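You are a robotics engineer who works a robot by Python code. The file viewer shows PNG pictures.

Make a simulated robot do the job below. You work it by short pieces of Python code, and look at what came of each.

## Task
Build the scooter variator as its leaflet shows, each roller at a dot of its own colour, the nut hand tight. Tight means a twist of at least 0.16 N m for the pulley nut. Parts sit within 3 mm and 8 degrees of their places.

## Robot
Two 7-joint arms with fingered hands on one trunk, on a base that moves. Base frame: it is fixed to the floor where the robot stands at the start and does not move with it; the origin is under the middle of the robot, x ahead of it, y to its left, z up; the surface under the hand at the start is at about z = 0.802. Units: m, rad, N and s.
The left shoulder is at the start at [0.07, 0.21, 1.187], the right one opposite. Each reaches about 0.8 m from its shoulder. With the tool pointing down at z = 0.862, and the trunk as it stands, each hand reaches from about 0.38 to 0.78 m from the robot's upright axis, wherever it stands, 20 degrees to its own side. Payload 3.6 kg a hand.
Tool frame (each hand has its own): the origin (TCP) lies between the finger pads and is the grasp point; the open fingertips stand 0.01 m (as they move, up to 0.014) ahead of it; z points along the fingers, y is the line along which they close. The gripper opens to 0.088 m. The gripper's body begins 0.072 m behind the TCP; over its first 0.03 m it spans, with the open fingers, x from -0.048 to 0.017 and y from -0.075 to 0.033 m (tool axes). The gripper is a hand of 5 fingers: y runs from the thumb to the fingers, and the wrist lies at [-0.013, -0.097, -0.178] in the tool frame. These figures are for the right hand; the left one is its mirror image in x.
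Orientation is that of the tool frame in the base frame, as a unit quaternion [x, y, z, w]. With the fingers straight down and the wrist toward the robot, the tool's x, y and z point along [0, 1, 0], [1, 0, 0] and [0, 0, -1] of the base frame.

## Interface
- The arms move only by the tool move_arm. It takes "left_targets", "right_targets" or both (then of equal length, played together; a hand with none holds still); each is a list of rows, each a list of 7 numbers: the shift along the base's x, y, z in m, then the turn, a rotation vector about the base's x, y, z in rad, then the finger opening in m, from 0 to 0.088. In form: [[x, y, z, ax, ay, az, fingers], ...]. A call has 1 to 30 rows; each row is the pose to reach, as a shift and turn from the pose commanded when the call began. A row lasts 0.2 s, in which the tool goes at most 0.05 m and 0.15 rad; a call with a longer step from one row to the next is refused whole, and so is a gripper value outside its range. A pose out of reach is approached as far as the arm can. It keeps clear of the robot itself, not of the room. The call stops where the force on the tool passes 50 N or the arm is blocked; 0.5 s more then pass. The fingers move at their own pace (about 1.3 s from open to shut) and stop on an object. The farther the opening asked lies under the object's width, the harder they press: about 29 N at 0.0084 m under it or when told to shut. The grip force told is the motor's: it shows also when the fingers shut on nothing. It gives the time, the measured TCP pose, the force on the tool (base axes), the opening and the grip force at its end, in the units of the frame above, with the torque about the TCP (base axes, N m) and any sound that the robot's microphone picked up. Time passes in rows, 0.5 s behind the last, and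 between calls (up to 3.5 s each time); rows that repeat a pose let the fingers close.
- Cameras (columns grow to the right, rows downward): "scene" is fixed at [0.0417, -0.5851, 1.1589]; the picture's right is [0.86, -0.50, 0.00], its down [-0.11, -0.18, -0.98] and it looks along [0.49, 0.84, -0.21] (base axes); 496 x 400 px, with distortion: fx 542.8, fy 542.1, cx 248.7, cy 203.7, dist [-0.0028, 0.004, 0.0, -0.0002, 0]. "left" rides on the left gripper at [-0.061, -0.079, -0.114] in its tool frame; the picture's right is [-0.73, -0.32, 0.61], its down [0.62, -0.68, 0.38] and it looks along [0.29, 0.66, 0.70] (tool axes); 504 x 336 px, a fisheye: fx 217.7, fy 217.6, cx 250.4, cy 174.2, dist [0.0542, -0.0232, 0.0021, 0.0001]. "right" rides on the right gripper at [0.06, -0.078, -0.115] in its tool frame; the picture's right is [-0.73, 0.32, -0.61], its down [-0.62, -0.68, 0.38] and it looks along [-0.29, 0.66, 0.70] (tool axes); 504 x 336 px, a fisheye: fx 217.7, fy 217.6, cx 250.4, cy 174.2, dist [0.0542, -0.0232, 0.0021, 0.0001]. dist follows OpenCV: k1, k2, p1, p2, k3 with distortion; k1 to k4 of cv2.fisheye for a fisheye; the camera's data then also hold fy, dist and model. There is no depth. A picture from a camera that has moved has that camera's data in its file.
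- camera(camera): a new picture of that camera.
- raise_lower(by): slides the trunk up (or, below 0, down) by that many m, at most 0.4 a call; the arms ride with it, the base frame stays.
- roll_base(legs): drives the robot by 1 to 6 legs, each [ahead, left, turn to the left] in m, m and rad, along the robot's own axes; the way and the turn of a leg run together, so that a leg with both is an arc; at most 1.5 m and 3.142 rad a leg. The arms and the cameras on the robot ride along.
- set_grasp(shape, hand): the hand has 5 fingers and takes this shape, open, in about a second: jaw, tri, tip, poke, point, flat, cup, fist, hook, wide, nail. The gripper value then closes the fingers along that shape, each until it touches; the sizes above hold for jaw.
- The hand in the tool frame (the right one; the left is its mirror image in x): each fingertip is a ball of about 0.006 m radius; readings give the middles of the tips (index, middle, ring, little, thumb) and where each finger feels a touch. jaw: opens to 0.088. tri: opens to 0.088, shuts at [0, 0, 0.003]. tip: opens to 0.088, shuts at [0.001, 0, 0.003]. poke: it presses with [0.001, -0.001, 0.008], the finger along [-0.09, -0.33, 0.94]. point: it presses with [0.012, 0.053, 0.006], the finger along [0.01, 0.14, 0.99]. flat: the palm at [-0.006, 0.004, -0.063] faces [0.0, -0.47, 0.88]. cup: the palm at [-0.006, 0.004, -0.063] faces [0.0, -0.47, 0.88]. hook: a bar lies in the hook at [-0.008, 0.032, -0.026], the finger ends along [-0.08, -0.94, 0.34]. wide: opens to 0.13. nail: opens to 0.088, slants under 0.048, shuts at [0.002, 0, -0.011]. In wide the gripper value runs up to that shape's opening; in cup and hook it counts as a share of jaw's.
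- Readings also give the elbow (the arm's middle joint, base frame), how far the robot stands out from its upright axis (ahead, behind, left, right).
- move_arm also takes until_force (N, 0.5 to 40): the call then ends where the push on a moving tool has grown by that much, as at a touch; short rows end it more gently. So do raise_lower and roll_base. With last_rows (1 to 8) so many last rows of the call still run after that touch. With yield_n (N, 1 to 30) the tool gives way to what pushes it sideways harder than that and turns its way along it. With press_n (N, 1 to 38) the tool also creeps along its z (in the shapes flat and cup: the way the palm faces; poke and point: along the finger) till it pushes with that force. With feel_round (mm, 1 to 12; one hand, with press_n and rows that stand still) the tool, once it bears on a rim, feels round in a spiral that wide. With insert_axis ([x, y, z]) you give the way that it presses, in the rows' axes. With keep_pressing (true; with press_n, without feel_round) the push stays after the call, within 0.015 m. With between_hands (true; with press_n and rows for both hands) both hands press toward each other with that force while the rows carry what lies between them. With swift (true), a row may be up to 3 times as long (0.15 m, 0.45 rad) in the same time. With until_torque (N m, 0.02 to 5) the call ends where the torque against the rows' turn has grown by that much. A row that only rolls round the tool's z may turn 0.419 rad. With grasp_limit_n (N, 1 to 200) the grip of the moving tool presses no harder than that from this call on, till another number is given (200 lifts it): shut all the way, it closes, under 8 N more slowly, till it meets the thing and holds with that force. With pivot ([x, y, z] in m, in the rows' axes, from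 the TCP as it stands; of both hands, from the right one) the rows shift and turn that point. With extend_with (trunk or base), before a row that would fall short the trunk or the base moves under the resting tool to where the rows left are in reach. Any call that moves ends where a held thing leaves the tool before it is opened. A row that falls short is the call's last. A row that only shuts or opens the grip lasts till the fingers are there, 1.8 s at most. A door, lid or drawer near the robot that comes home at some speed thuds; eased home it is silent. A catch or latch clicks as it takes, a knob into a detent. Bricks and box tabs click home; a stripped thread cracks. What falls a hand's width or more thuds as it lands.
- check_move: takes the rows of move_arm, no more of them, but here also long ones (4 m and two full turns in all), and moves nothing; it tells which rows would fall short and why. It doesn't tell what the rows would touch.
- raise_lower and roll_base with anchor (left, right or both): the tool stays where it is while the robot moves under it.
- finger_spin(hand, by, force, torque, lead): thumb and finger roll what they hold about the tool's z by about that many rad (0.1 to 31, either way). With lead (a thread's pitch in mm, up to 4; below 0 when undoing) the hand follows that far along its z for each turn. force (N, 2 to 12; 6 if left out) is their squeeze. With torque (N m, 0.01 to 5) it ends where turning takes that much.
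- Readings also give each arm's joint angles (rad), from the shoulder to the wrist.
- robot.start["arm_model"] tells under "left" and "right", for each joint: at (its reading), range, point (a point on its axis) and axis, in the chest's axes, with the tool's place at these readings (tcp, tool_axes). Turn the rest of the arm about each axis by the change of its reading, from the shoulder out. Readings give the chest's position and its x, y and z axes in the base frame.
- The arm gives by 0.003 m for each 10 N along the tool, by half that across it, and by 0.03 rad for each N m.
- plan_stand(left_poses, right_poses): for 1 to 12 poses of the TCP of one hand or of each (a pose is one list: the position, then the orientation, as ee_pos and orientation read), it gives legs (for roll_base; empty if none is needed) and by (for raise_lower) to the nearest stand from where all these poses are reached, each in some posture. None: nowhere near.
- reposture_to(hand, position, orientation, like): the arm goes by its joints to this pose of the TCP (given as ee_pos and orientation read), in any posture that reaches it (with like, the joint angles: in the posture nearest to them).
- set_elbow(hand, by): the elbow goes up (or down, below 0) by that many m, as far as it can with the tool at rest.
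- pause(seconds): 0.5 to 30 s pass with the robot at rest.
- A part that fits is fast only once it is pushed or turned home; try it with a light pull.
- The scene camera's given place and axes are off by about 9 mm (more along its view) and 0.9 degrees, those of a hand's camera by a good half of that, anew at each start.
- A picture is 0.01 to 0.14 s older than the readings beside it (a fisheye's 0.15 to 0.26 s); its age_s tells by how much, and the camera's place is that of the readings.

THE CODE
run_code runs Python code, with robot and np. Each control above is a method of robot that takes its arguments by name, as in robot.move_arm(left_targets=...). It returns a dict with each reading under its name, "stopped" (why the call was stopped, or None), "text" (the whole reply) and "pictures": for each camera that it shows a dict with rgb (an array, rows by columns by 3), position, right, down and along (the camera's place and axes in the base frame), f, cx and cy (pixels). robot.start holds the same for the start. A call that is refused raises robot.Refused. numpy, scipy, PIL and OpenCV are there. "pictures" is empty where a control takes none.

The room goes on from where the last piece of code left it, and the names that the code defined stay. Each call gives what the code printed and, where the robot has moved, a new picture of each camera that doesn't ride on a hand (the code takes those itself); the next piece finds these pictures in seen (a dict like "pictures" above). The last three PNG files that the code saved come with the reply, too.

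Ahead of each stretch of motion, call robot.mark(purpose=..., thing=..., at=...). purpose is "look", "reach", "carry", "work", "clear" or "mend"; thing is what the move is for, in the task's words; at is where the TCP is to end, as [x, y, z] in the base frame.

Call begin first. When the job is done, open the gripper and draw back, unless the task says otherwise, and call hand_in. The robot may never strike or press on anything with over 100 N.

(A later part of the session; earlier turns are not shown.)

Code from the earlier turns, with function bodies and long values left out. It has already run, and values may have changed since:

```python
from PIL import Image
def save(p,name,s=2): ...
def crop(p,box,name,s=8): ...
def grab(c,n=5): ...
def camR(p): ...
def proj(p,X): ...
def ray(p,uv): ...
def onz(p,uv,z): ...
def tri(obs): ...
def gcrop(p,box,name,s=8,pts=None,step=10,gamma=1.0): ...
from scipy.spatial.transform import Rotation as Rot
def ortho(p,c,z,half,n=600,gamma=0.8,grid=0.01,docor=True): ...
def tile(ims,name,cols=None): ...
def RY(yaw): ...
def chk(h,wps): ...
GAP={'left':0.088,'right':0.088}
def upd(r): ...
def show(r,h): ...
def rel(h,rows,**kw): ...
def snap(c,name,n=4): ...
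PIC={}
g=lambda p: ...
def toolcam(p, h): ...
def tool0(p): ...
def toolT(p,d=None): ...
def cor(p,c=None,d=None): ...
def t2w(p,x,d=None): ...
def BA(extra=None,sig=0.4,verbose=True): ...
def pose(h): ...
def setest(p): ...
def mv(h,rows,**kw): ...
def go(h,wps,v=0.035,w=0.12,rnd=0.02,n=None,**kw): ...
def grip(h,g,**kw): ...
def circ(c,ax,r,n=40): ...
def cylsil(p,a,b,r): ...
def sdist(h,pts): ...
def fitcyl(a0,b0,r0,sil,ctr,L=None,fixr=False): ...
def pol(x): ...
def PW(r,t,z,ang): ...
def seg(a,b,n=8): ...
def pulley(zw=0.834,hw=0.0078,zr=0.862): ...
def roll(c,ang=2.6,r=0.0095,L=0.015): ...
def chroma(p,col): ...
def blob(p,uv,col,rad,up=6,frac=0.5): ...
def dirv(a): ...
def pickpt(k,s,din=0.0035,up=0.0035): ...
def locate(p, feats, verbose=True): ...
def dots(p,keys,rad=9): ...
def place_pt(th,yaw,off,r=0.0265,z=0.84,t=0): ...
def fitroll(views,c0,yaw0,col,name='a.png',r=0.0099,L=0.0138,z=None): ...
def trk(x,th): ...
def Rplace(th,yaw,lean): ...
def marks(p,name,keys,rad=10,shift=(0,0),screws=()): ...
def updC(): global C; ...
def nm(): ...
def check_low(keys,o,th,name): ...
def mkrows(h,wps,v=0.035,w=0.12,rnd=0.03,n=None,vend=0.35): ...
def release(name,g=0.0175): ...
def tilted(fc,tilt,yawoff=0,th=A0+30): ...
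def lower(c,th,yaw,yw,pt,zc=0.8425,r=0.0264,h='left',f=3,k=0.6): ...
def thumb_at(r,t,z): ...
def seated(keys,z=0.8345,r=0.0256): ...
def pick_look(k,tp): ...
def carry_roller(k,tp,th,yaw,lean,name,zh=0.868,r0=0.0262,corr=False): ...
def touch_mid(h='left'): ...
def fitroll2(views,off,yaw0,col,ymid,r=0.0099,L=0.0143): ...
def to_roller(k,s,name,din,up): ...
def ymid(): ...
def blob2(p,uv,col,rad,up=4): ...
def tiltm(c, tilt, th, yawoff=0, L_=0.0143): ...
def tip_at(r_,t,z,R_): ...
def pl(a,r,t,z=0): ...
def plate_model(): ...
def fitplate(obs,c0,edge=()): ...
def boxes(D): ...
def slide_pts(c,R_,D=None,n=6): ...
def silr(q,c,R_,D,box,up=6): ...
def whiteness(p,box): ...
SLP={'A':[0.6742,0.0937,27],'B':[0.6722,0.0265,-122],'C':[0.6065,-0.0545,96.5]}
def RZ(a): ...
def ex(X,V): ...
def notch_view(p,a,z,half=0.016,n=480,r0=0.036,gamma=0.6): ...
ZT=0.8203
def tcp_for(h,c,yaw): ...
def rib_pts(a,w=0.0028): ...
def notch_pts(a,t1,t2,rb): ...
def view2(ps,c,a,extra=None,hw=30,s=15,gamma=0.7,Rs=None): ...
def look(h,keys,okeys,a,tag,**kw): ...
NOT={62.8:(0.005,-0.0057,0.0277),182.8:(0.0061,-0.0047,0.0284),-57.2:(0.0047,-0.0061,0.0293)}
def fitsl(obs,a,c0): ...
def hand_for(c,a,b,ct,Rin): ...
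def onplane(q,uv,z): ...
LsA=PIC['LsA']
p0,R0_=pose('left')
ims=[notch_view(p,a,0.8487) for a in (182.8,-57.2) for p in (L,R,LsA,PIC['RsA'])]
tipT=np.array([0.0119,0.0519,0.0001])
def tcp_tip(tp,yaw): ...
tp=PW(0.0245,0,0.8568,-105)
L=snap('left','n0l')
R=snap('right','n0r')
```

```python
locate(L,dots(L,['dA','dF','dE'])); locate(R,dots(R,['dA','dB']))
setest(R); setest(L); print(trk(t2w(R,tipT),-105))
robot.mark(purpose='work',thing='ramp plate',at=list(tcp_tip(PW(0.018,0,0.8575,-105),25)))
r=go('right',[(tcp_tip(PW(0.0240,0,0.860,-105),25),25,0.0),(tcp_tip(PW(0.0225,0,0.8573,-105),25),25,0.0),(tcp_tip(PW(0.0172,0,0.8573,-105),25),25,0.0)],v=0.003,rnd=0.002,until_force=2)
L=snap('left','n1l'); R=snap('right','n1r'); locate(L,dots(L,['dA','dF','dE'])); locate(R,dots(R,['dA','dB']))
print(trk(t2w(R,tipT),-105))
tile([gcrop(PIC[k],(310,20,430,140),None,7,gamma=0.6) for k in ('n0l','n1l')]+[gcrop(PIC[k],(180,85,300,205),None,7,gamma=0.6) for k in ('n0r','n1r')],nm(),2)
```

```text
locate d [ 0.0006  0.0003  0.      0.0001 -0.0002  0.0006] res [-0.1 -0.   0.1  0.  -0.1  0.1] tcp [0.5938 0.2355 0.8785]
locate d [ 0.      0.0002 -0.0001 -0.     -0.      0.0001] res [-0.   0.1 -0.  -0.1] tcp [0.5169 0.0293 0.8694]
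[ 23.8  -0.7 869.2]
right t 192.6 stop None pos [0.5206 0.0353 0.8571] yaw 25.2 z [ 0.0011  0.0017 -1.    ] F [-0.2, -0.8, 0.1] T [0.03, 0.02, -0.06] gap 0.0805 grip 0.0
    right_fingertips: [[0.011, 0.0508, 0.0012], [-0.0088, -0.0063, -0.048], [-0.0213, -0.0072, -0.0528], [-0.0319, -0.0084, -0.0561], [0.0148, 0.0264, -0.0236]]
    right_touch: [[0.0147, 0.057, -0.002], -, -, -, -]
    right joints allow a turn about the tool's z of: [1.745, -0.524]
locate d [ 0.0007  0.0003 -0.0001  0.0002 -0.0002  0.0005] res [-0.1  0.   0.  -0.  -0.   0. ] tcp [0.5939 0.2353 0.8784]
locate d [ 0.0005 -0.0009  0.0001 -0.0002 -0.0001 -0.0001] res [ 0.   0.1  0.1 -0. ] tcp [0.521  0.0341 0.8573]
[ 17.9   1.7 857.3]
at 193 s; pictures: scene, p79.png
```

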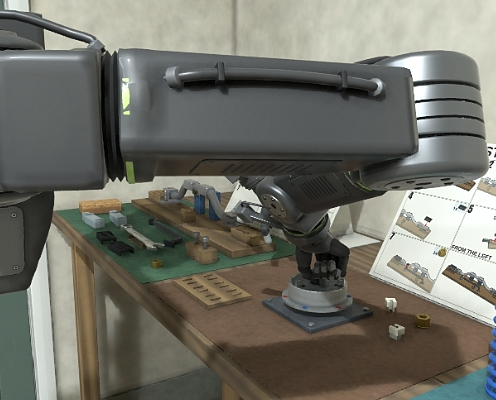

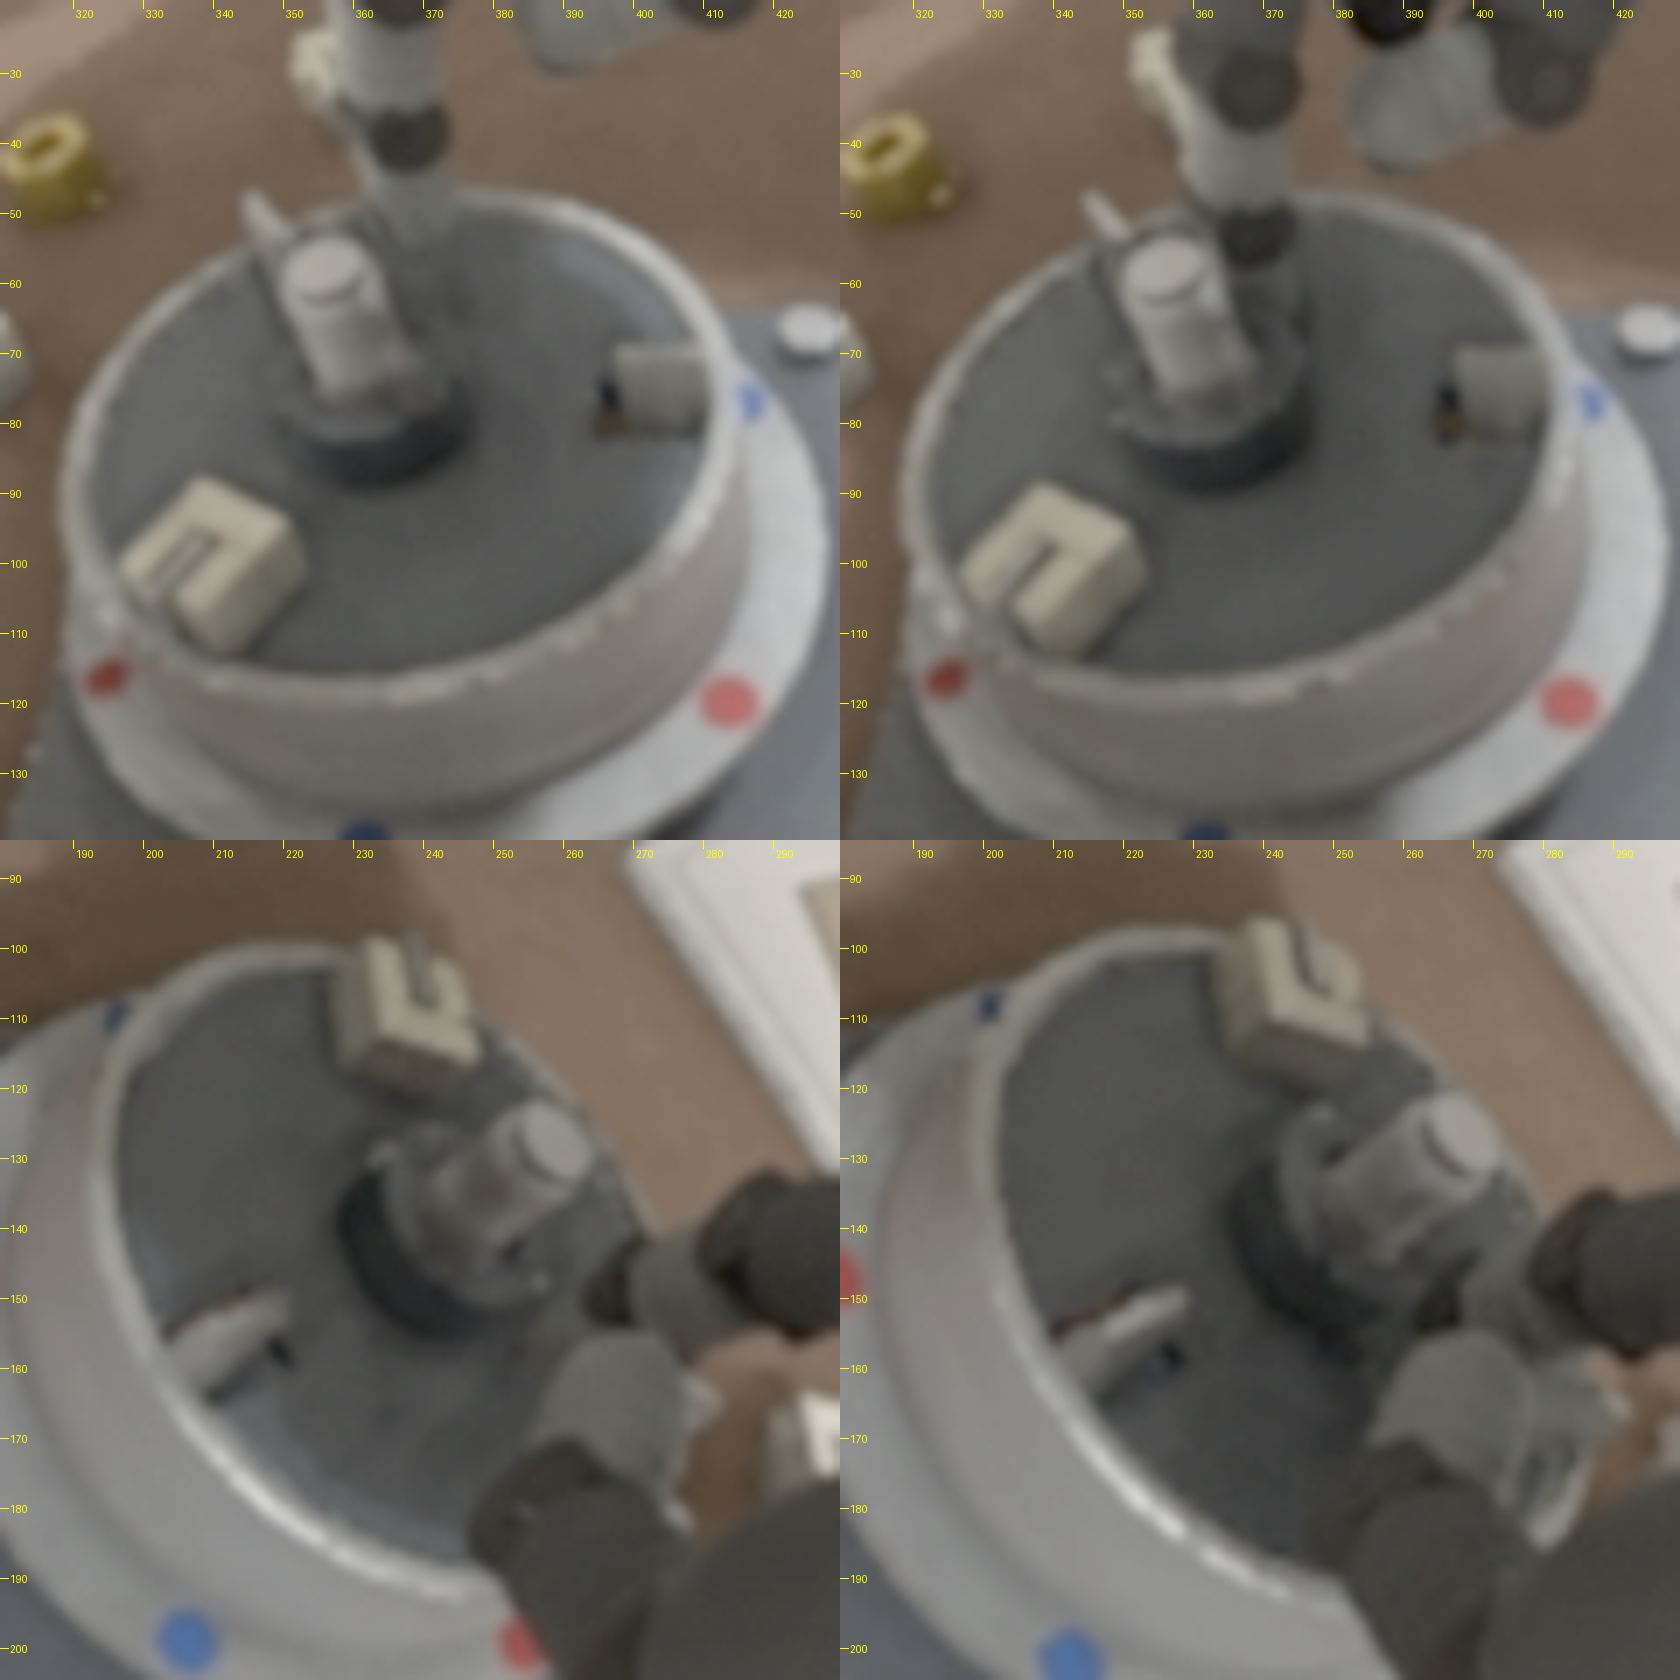

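```python
setest(R); p0=pose('right')[0]
x,y,a=SLP['B']; pb=np.array([x,y,0.8195])+0.0012*dirv(58)
robot.mark(purpose='reach',thing='slide piece',at=list(pb))
r=go('right',[(p0+0.004*dirv(-105)+[0,0,0.004],25,0.0),(p0+0.008*dirv(-105)+[0,0,0.034],23,0.0),((0.60,0.015,0.893),0,0.0),(pb+[-0.003,0,0.04],-32,0.0)],v=0.03,rnd=0.01)
r=upd(robot.set_grasp(shape='tip',hand='right')); GAP['right']=0.088; show(r,'right')
L=snap('left','b0l'); R=snap('right','b0r')
tile([Image.fromarray(p['rgb']).resize((1000,667),Image.BICUBIC) for p in (L,R)],nm())
```

```text
meas-cmd mm [-0.3  0.6 -0.7] rot [ 0.0027 -0.0008  0.0027]
right t 196.0 stop None pos [0.6697 0.0277 0.8593] yaw -32.0 z [ 0.0002  0.0008 -1.    ] F [-1.0, 1.3, 0.5] T [-0.02, -0.01, -0.02] gap 0.0805 grip 0.0
    right_fingertips: [[0.0125, 0.0514, 0.0], [-0.0088, -0.0063, -0.048], [-0.0213, -0.0072, -0.0528], [-0.0319, -0.0084, -0.0561], [0.0148, 0.0264, -0.0236]]
    right joints allow a turn about the tool's z of: [0.0, -1.745]
right t 196.9 stop None pos [0.6697 0.0277 0.8593] yaw -32.0 z [ 0.0002  0.0008 -1.    ] F [0.5, 0.2, -0.3] T [0.01, 0.03, -0.01] gap 0.0748 grip 0.0
    right_fingertips: [[0.0014, 0.0484, 0.0009], [-0.0069, -0.0042, -0.0412], [-0.021, -0.0075, -0.048], [-0.0307, -0.0072, -0.0538], [0.0008, -0.044, 0.0031]]
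at 198 s; pictures: scene, p80.png
```

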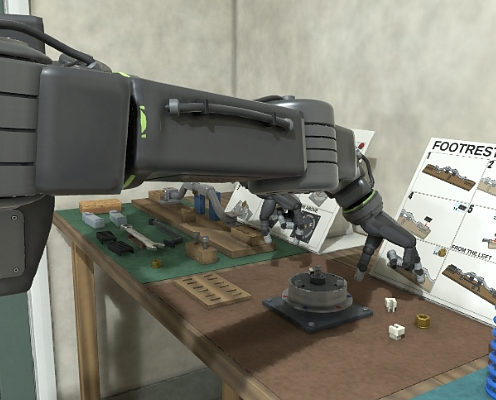

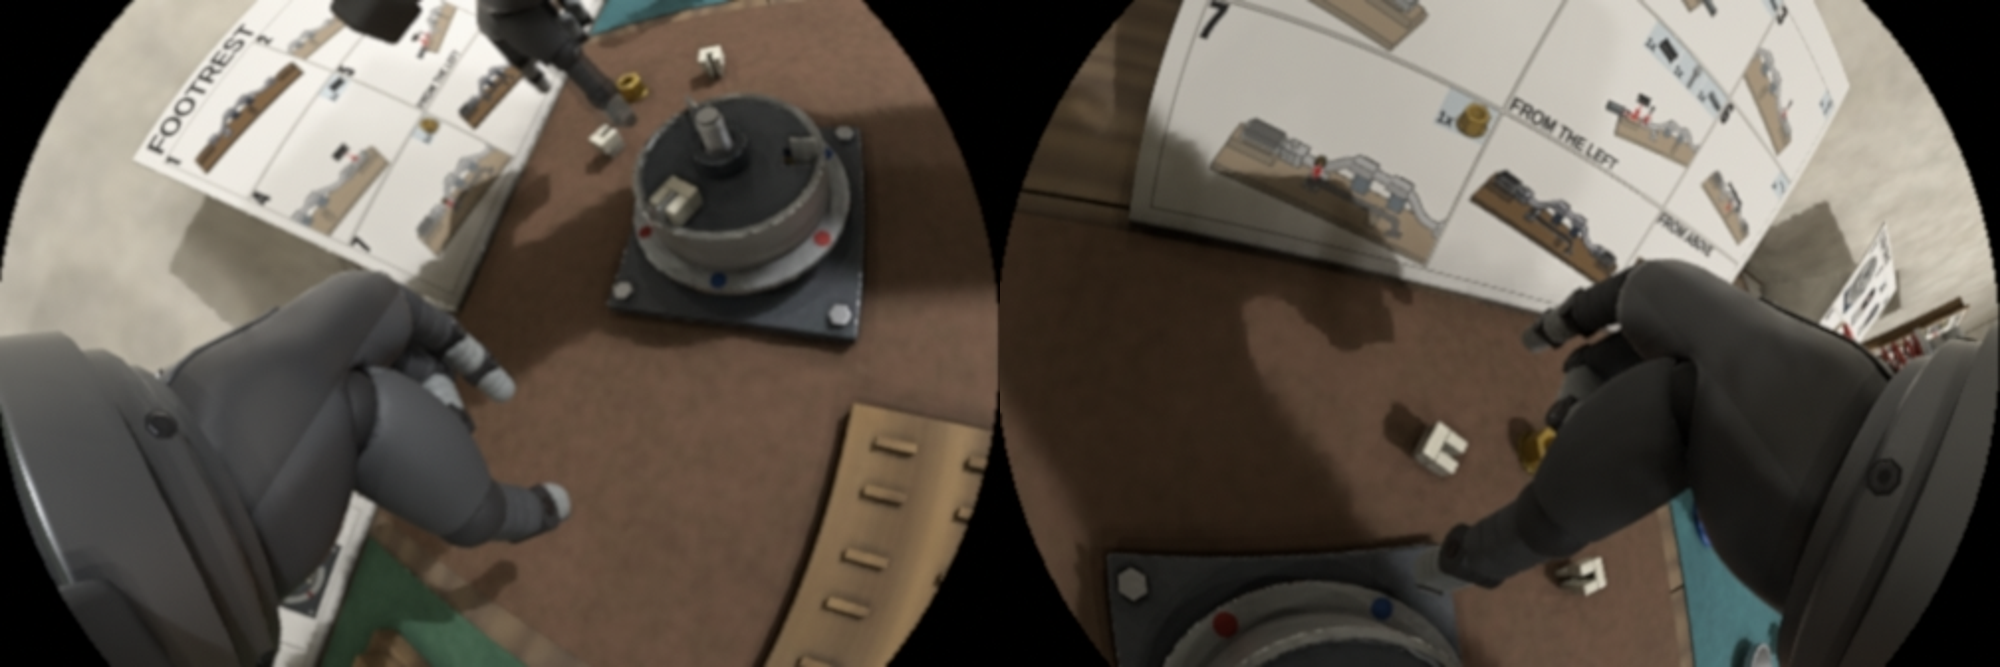

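```python
locate(R,dots(R,['dE','dD'])); locate(L,dots(L,['dA','dF','dE']))
x,y,a=SLP['B']; P=slide_pts(np.array([x,y,ZT]),RZ(a))
ims=[]
for p,hw,s_ in ((R,25,17),(L,20,21)):
    uv=proj(cor(p),P); u,v=uv.mean(0).astype(int); ims.append(gcrop(p,(u-hw,v-hw,u+hw,v+hw),None,s_,uv,gamma=0.8))
tile(ims,nm())
tile([notch_view(p,a,0.8492) for a in (182.8,-57.2) for p in (PIC['n0l'],L)],nm(),4)
```

```text
locate d [ 0.0008  0.0002 -0.0003  0.     -0.0002 -0.    ] res [ 0.   0.1 -0.1 -0.2] tcp [0.6699 0.0283 0.8589]
locate d [ 0.0007  0.0003 -0.      0.0001 -0.0001  0.0006] res [-0.1 -0.   0.1  0.  -0.1  0.1] tcp [0.5939 0.2355 0.8784]
at 198 s; pictures: p81.png, p82.png
```

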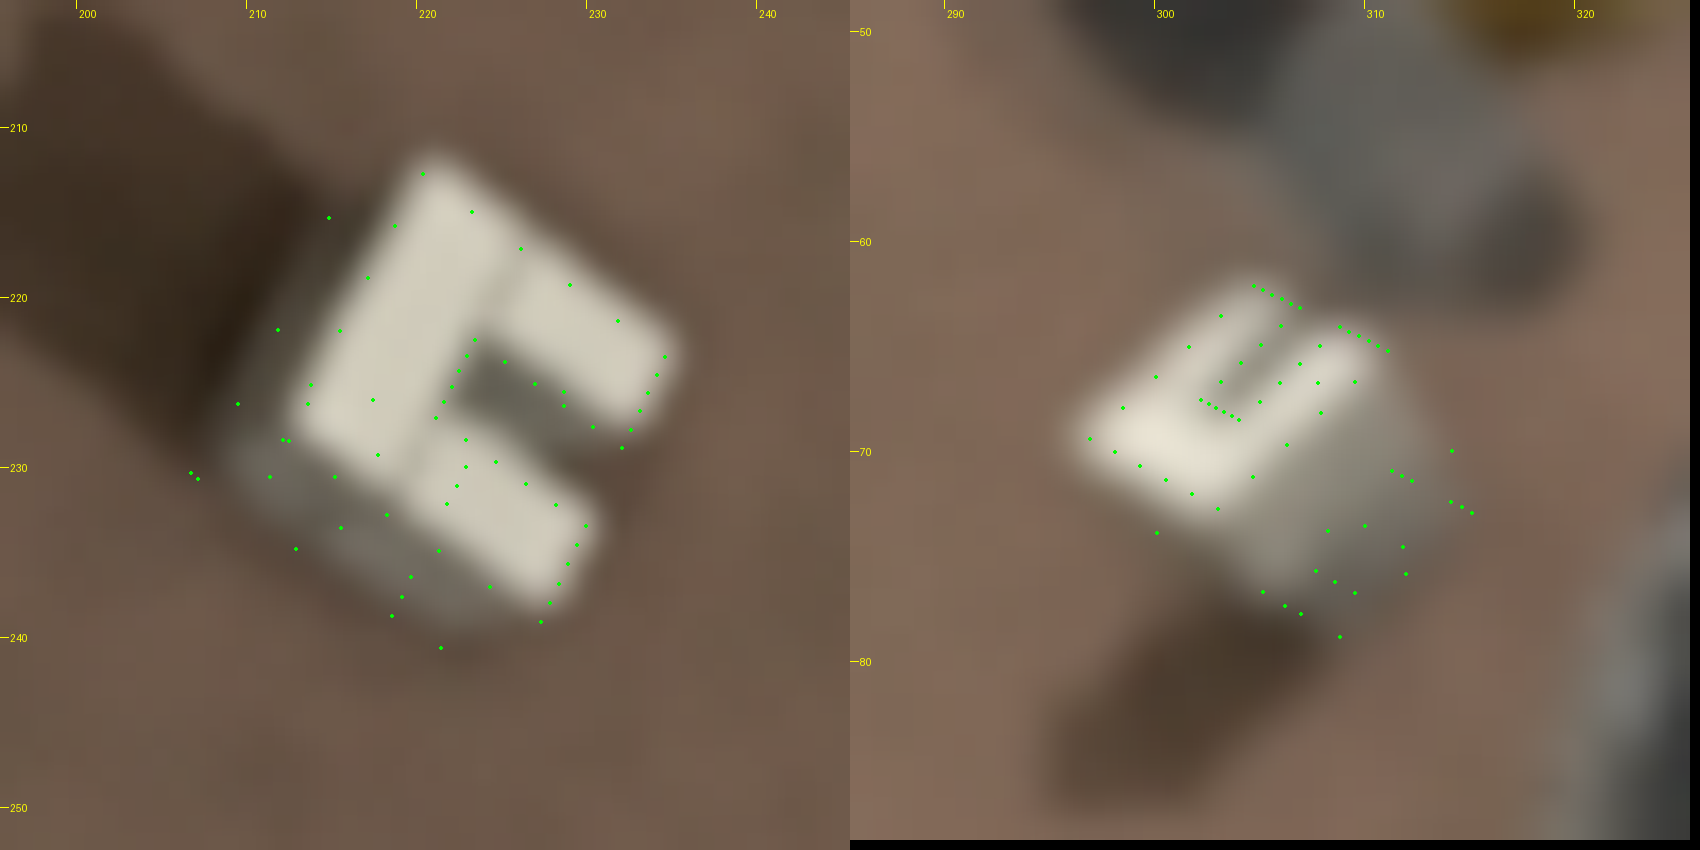

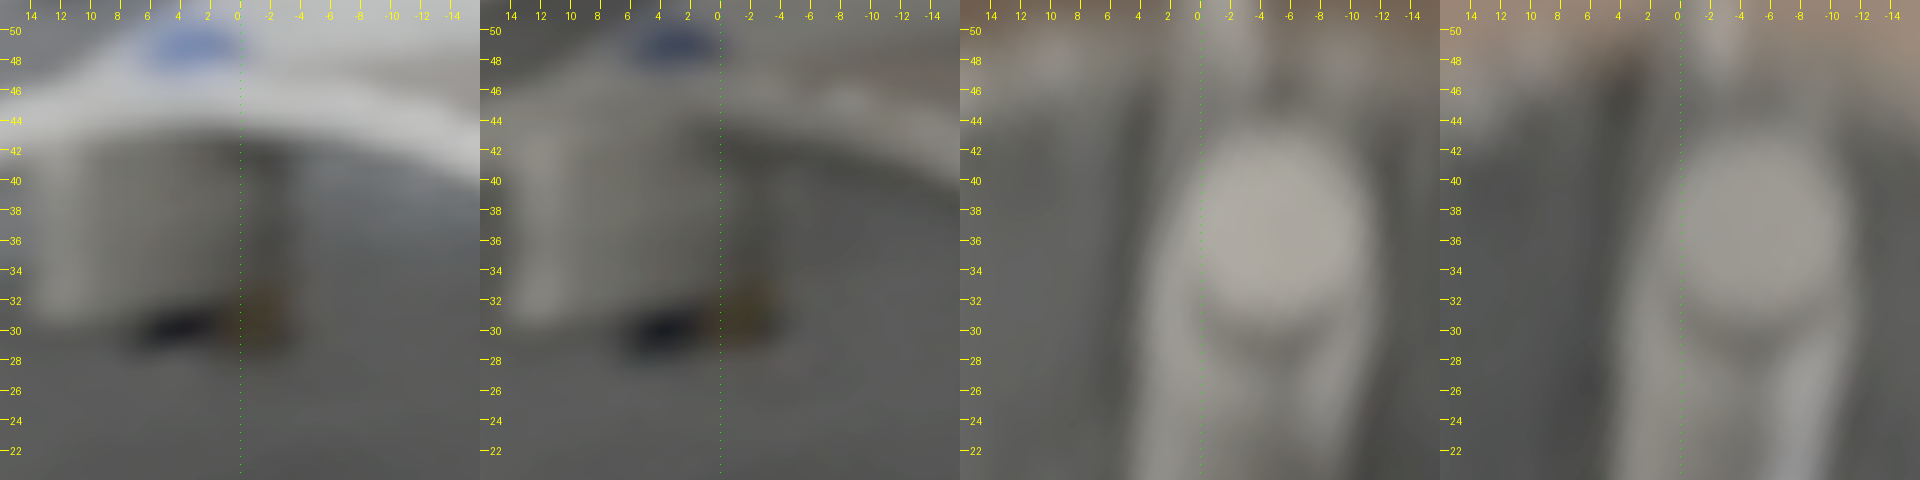

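```python
setest(R)
pb=np.array([x,y,0.8200])+0.0010*dirv(58)+0.0004*dirv(-32)
r=go('right',[(pb+[0,0,0.015],-32,0.045),(pb,-32,0.028)],v=0.008)
R1=snap('right','b1r'); locate(R1,dots(R1,['dE','dD']))
r=mv('right',[[0,0,0,0,0,0,0.0],[0,0,0,0,0,0,0.0]],grasp_limit_n=12)
R2=snap('right','b2r'); locate(R2,dots(R2,['dE','dD']))
ims=[]
for p in (R1,R2):
    uv=proj(cor(p),P); u,v=uv.mean(0).astype(int); ims.append(gcrop(p,(u-30,v-30,u+30,v+30),None,15,uv,gamma=0.8))
tile(ims,nm())
```

```text
meas-cmd mm [-1.1  0.3  0.6] rot [-0.001   0.0017 -0.0063]
right t 203.1 stop None pos [0.6727 0.0272 0.8202] yaw -32.1 z [-0.0005 -0.0003 -1.    ] F [0.3, 0.1, -0.7] T [0.01, 0.02, 0.01] gap 0.0303 grip 0.2
    right_fingertips: [[-0.0001, 0.0204, 0.0029], [-0.0069, -0.0023, -0.0386], [-0.0205, -0.0068, -0.0471], [-0.0312, -0.0069, -0.0519], [-0.0001, -0.0206, 0.0018]]
    right joints allow a turn about the tool's z of: [0.0, -1.571]
locate d [-0.0008  0.0007 -0.0005  0.0005 -0.0002  0.0027] res [ 0.1  1.5 -0.4 -1.7] tcp [0.6711 0.0269 0.8203]
   meas-cmd mm [-0.7  0.3  0.6] rot [ 0.0003 -0.0005 -0.0044]
right t 205.1 stop None pos [0.6725 0.0273 0.8204] yaw -32.2 z [-0.0004 -0.0002 -1.    ] F [-0.5, 0.3, 0.2] T [-0.01, 0.02, 0.04] gap 0.015 grip 12.2
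    left_mean force: [-0.18, 0.02, 0.15]
    right_mean force: [-0.09, -0.11, 0.05]
    right_fingertips: [[0.0007, 0.0114, 0.0022], [-0.0068, -0.0032, -0.0456], [-0.0201, -0.0056, -0.0525], [-0.0293, -0.0075, -0.0567], [-0.0001, -0.0103, 0.002]]
    right_touch: [[-0.0009, 0.0092, 0.0024], -, -, -, [0.0009, -0.0071, 0.0016]]
    right joints allow a turn about the tool's z of: [0.0, -1.571]
locate d [-0.001   0.0002 -0.0005  0.0006 -0.0002  0.003 ] res [ 0.1  1.3 -0.4 -1.4] tcp [0.6709 0.0265 0.8205]
at 205 s; pictures: scene, p83.png
```

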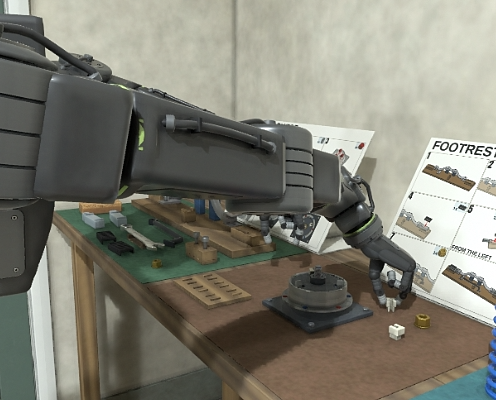

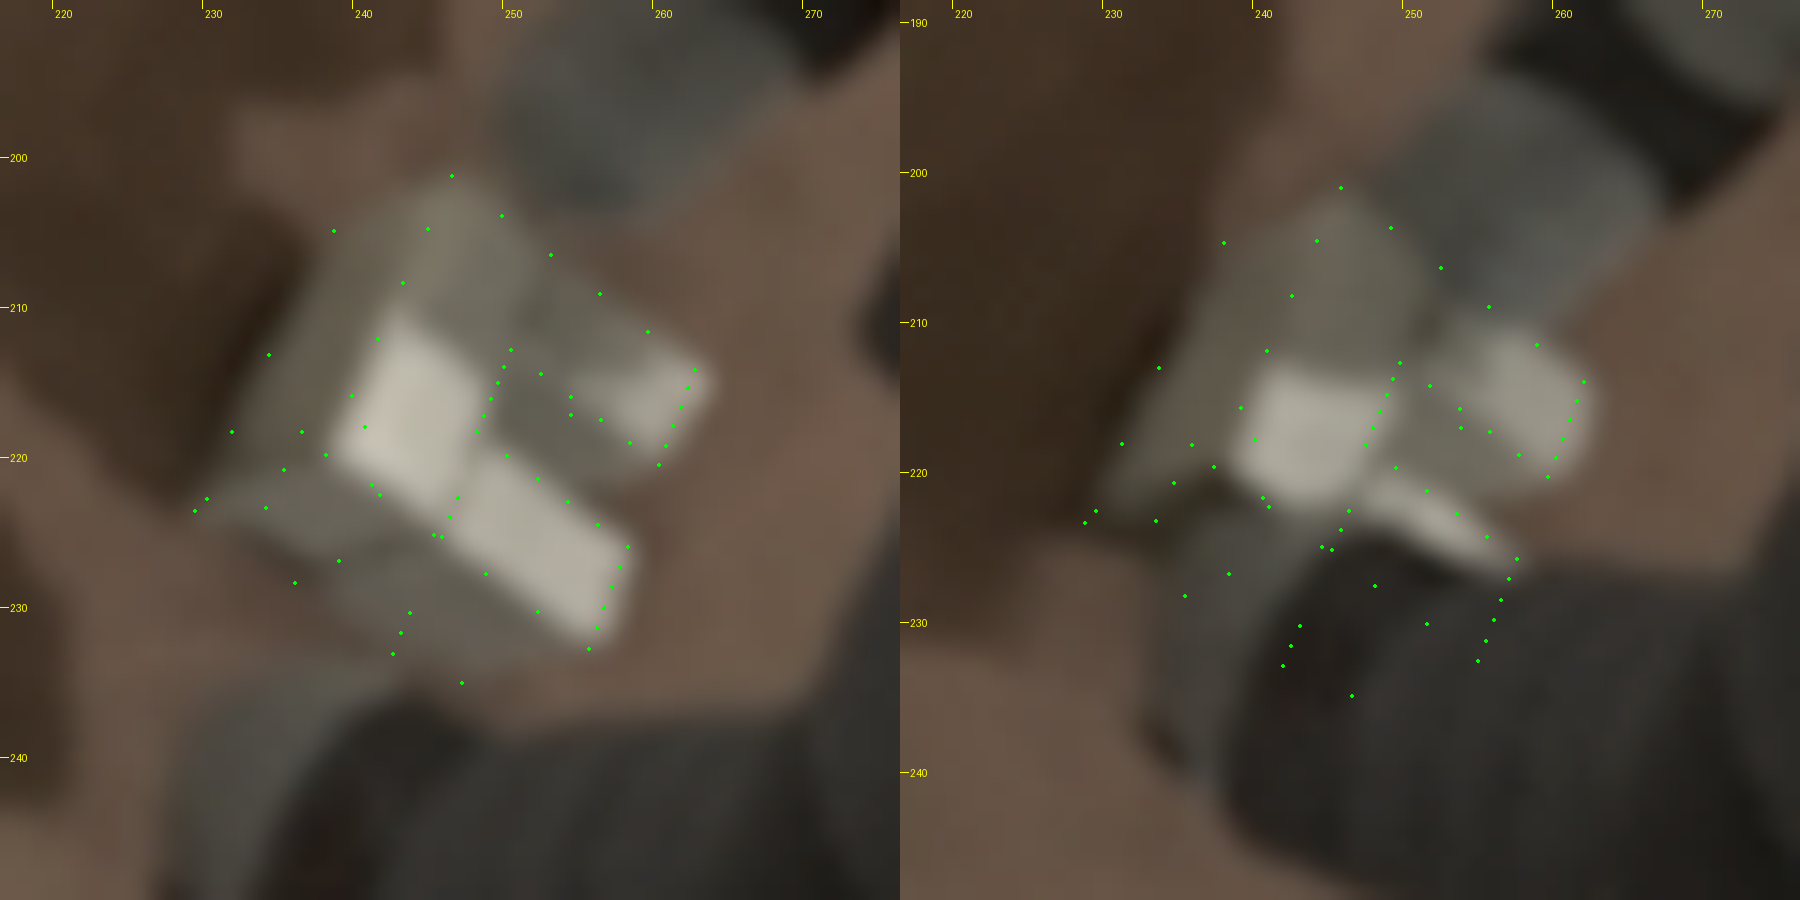

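```python
Pt,Rt=toolT(R2); ct=Rt.T@(np.array([x,y,ZT])-Pt); Rin=Rot.from_matrix(Rt).inv()*RZ(a); print(ct,np.degrees(Rin.as_euler('xyz')))
ct=np.array([ct[0],0.5*(ct[1]+0.0008),ct[2]]); Rin=RY(-32).inv()*RZ(-122)
aB=-57.2
ph,Rh=hand_for(PW(0.0313,0,0.8825,aB),aB,-5,ct,Rin); print(ph)
p0=pose('right')[0]
robot.mark(purpose='carry',thing='slide piece',at=list(hand_for(PW(0.0338,0,0.860,aB),aB,0,ct,Rin)[0]))
r=go('right',[(p0+[0,0,0.025],-32,0),(np.r_[0.650,0.033,0.888],-10,0),(ph+[0.012,-0.003,0.007],RZ(-8)*Rh,0),(ph,Rh,0)],v=0.02)
def look2(a,tag,rk=('dA','dB'),lk=('dA','dF','dE'),**kw):
    R=snap('right',tag+'r'); L=snap('left',tag+'l'); locate(R,dots(R,rk)); locate(L,dots(L,lk))
    Pt,Rt=toolT(R); cs=Pt+Rt@ct; Rs=Rot.from_matrix(Rt)*Rin; print('slide',trk(cs,a),np.degrees((RZ(a).inv()*Rs).as_rotvec()).round(1))
    view2([R,L],cs,a,np.r_[rib_pts(a),notch_pts(a,*NOT[a])],Rs=Rs,**kw); return R,L
L=snap('left','b3l'); R=snap('right','b3r')
tile([Image.fromarray(p['rgb']).resize((1000,667),Image.BICUBIC) for p in (L,R)],nm())
```

```text
[0.0007 0.0011 0.0002] [179.9778   0.0635 179.8777]
[0.5824 0.0573 0.8828]
   meas-cmd mm [-1.5 -0.7 -0.1] rot [ 0.0001  0.0006 -0.0015]
right t 208.9 stop None pos [0.5819 0.0571 0.8828] yaw 32.8 z [ 0.047  -0.0732 -0.9962] F [0.1, 0.8, -0.5] T [-0.02, 0.03, 0.01] gap 0.015 grip 12.0
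    right_fingertips: [[0.0007, 0.0114, 0.0022], [-0.0067, -0.002, -0.0489], [-0.0211, -0.004, -0.0549], [-0.032, -0.005, -0.0587], [-0.0001, -0.0103, 0.002]]
    right_touch: [[-0.0004, 0.0091, 0.0029], -, -, -, [-0.0001, -0.0067, 0.0013]]
    right joints allow a turn about the tool's z of: [1.396, -1.396]
at 209 s; pictures: scene, p84.png
```

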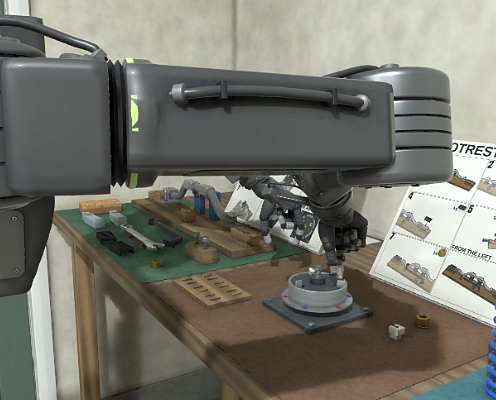

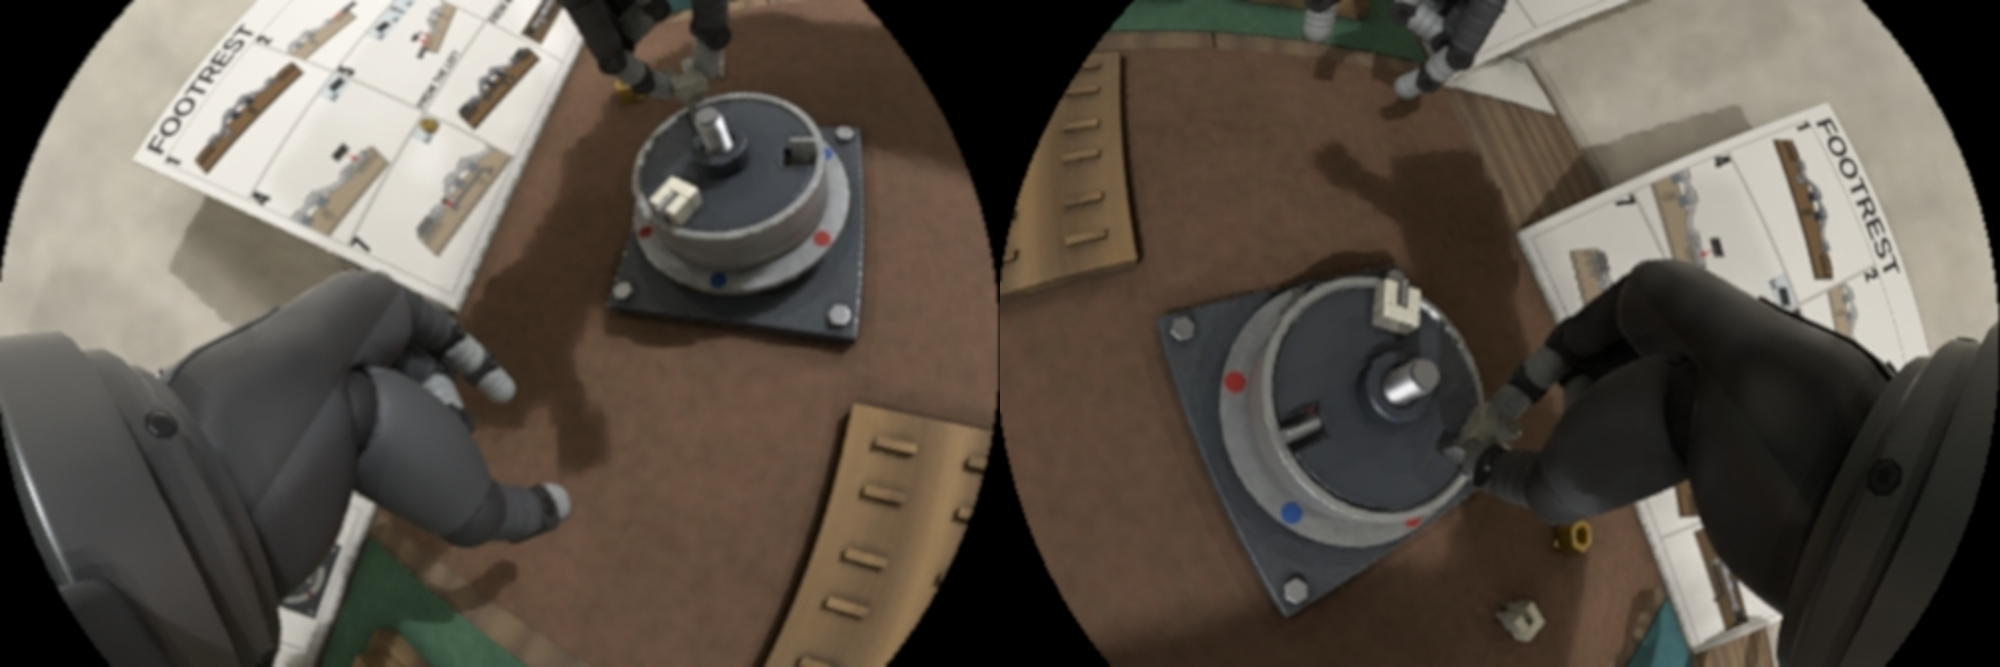

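```python
NOT[-57.2]=(0.005,-0.0057,0.0286)
R,L=look2(aB,'b3',gamma=0.5)
```

```text
locate d [ 0.0001 -0.0003 -0.0003 -0.0002 -0.0002  0.0003] res [-0.   0.2  0.  -0.1] tcp [0.5814 0.0565 0.8825]
locate d [ 0.0006  0.0002  0.0001  0.     -0.0001  0.0005] res [-0.1 -0.   0.   0.  -0.1  0. ] tcp [0.5939 0.2355 0.8784]
slide [ 31.5  -1.3 882.2] [-0.  -5.  -0.1]
at 209 s; pictures: p85.png
```

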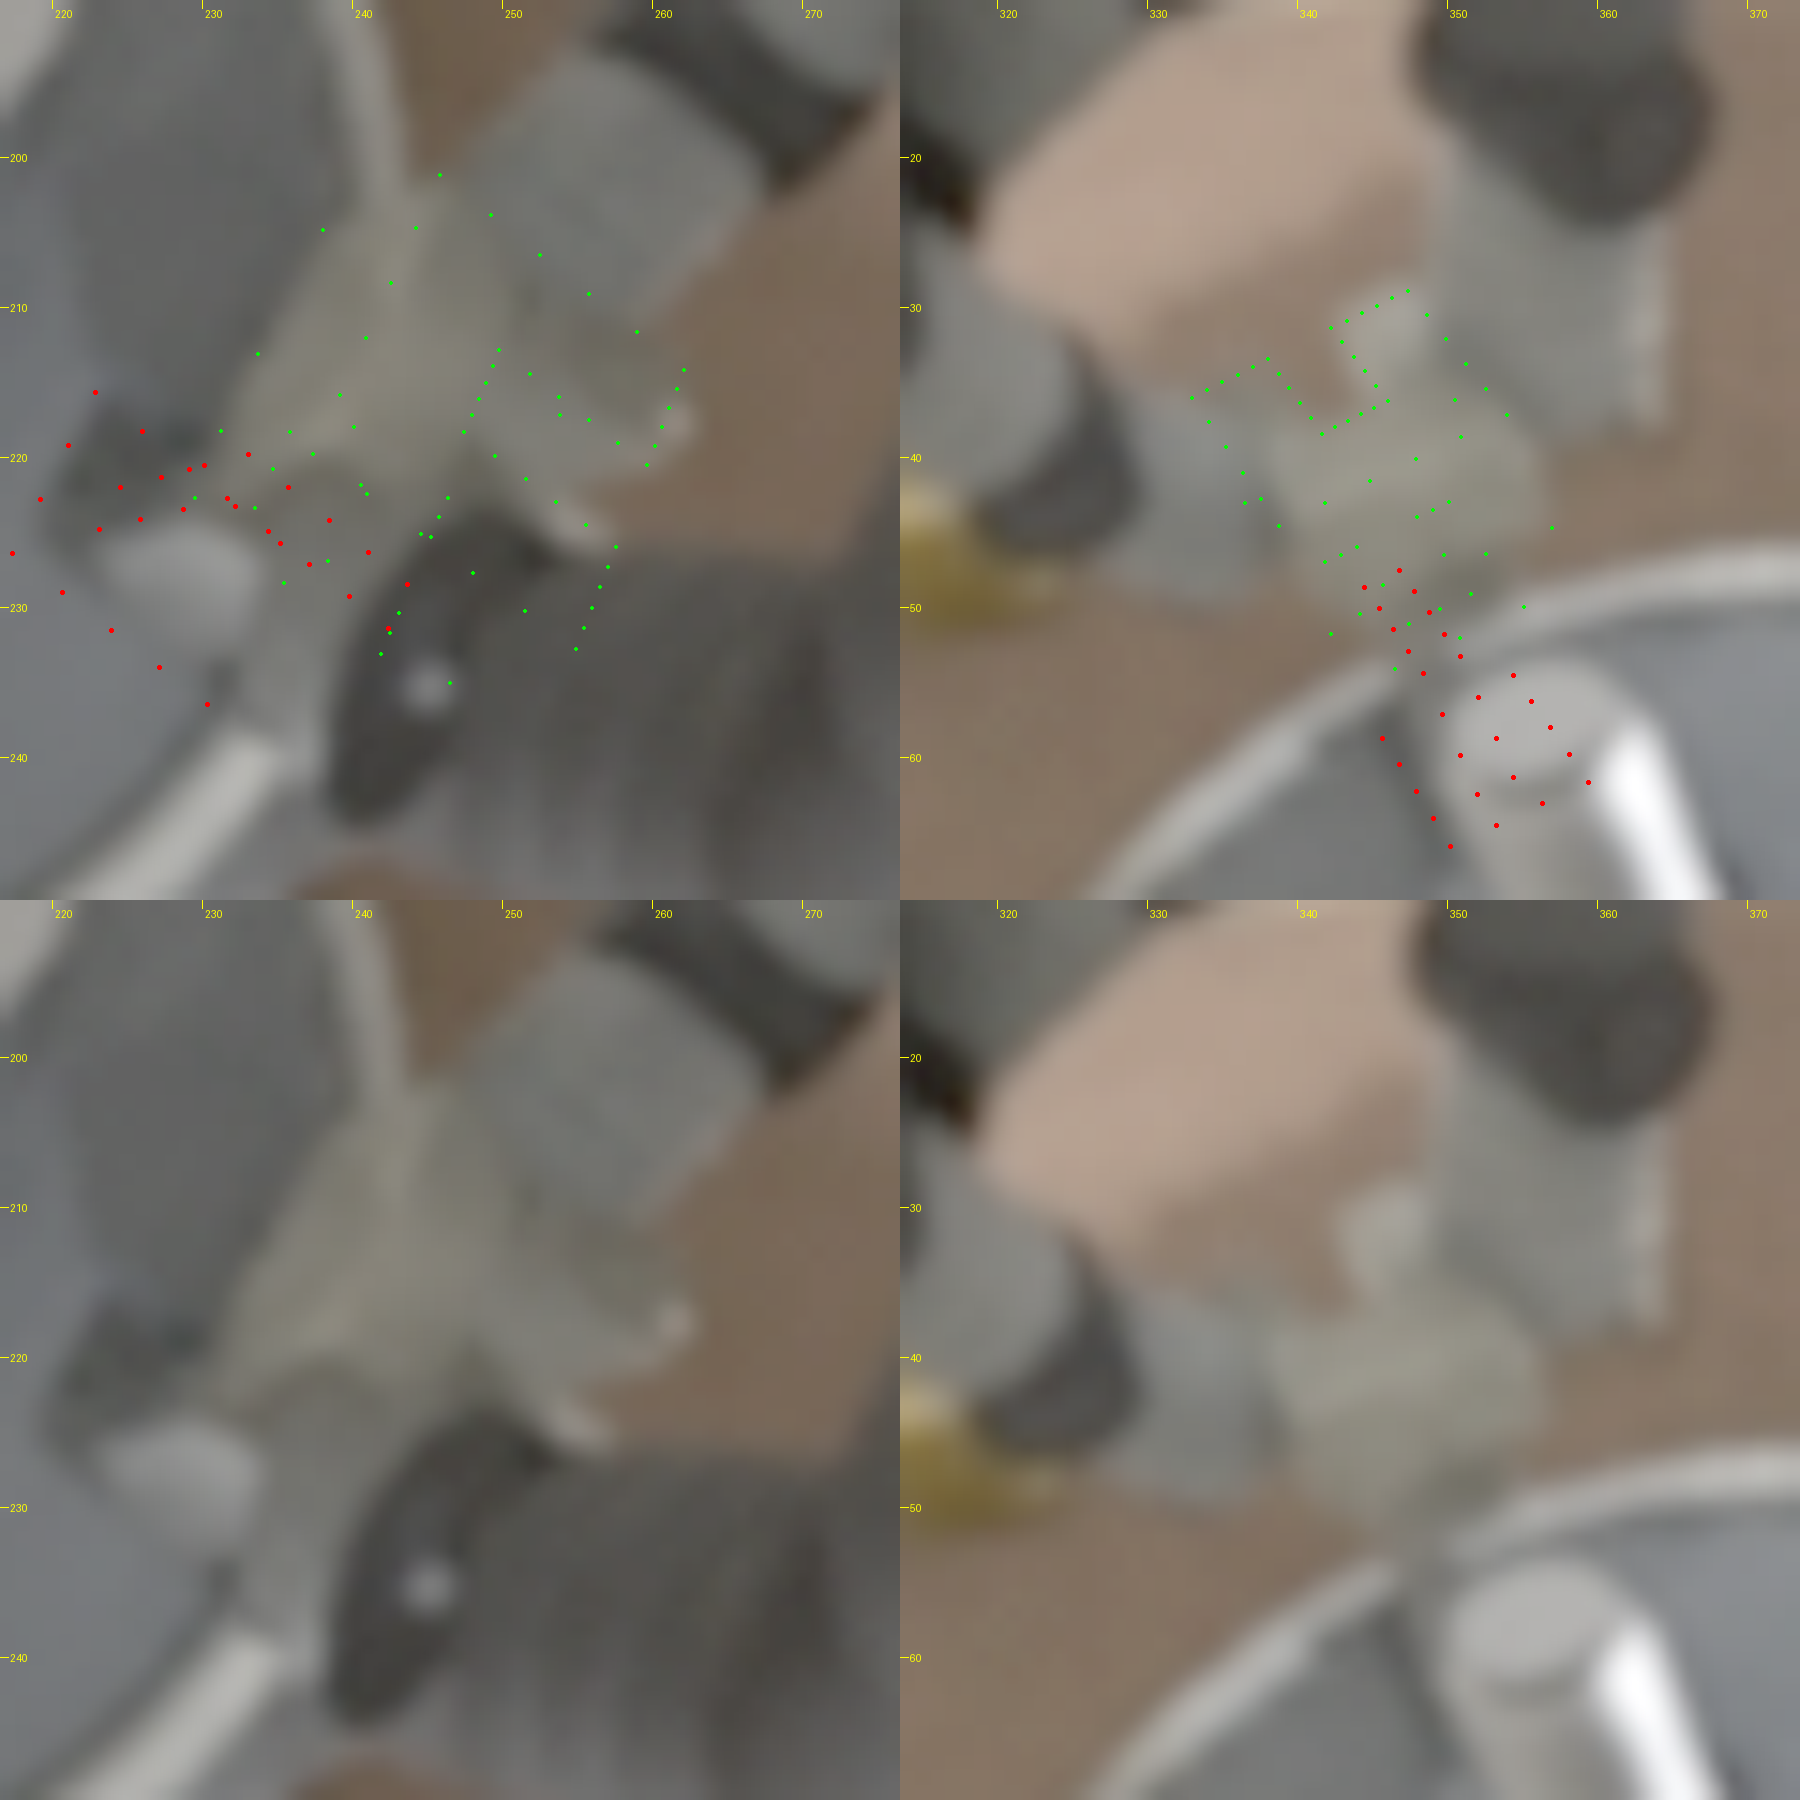

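```python
ims=[]
for k in ['n0l','b0l']:
    p=PIC[k]; ims.append(gcrop(p,(335,38,365,68),None,20,proj(cor(p),rib_pts(aB)),gamma=0.7))
for k,a_ in [('LsA',aB),('a10r',aB),('b3r',182.8),('b0l',182.8)]:
    p=PIC[k]; uv=proj(cor(p),rib_pts(a_)); u,v=uv.mean(0).astype(int); ims.append(gcrop(p,(u-15,v-15,u+15,v+15),None,20,uv,gamma=0.7))
tile(ims,nm(),3)
```

```text
at 209 s; pictures: p86.png
```

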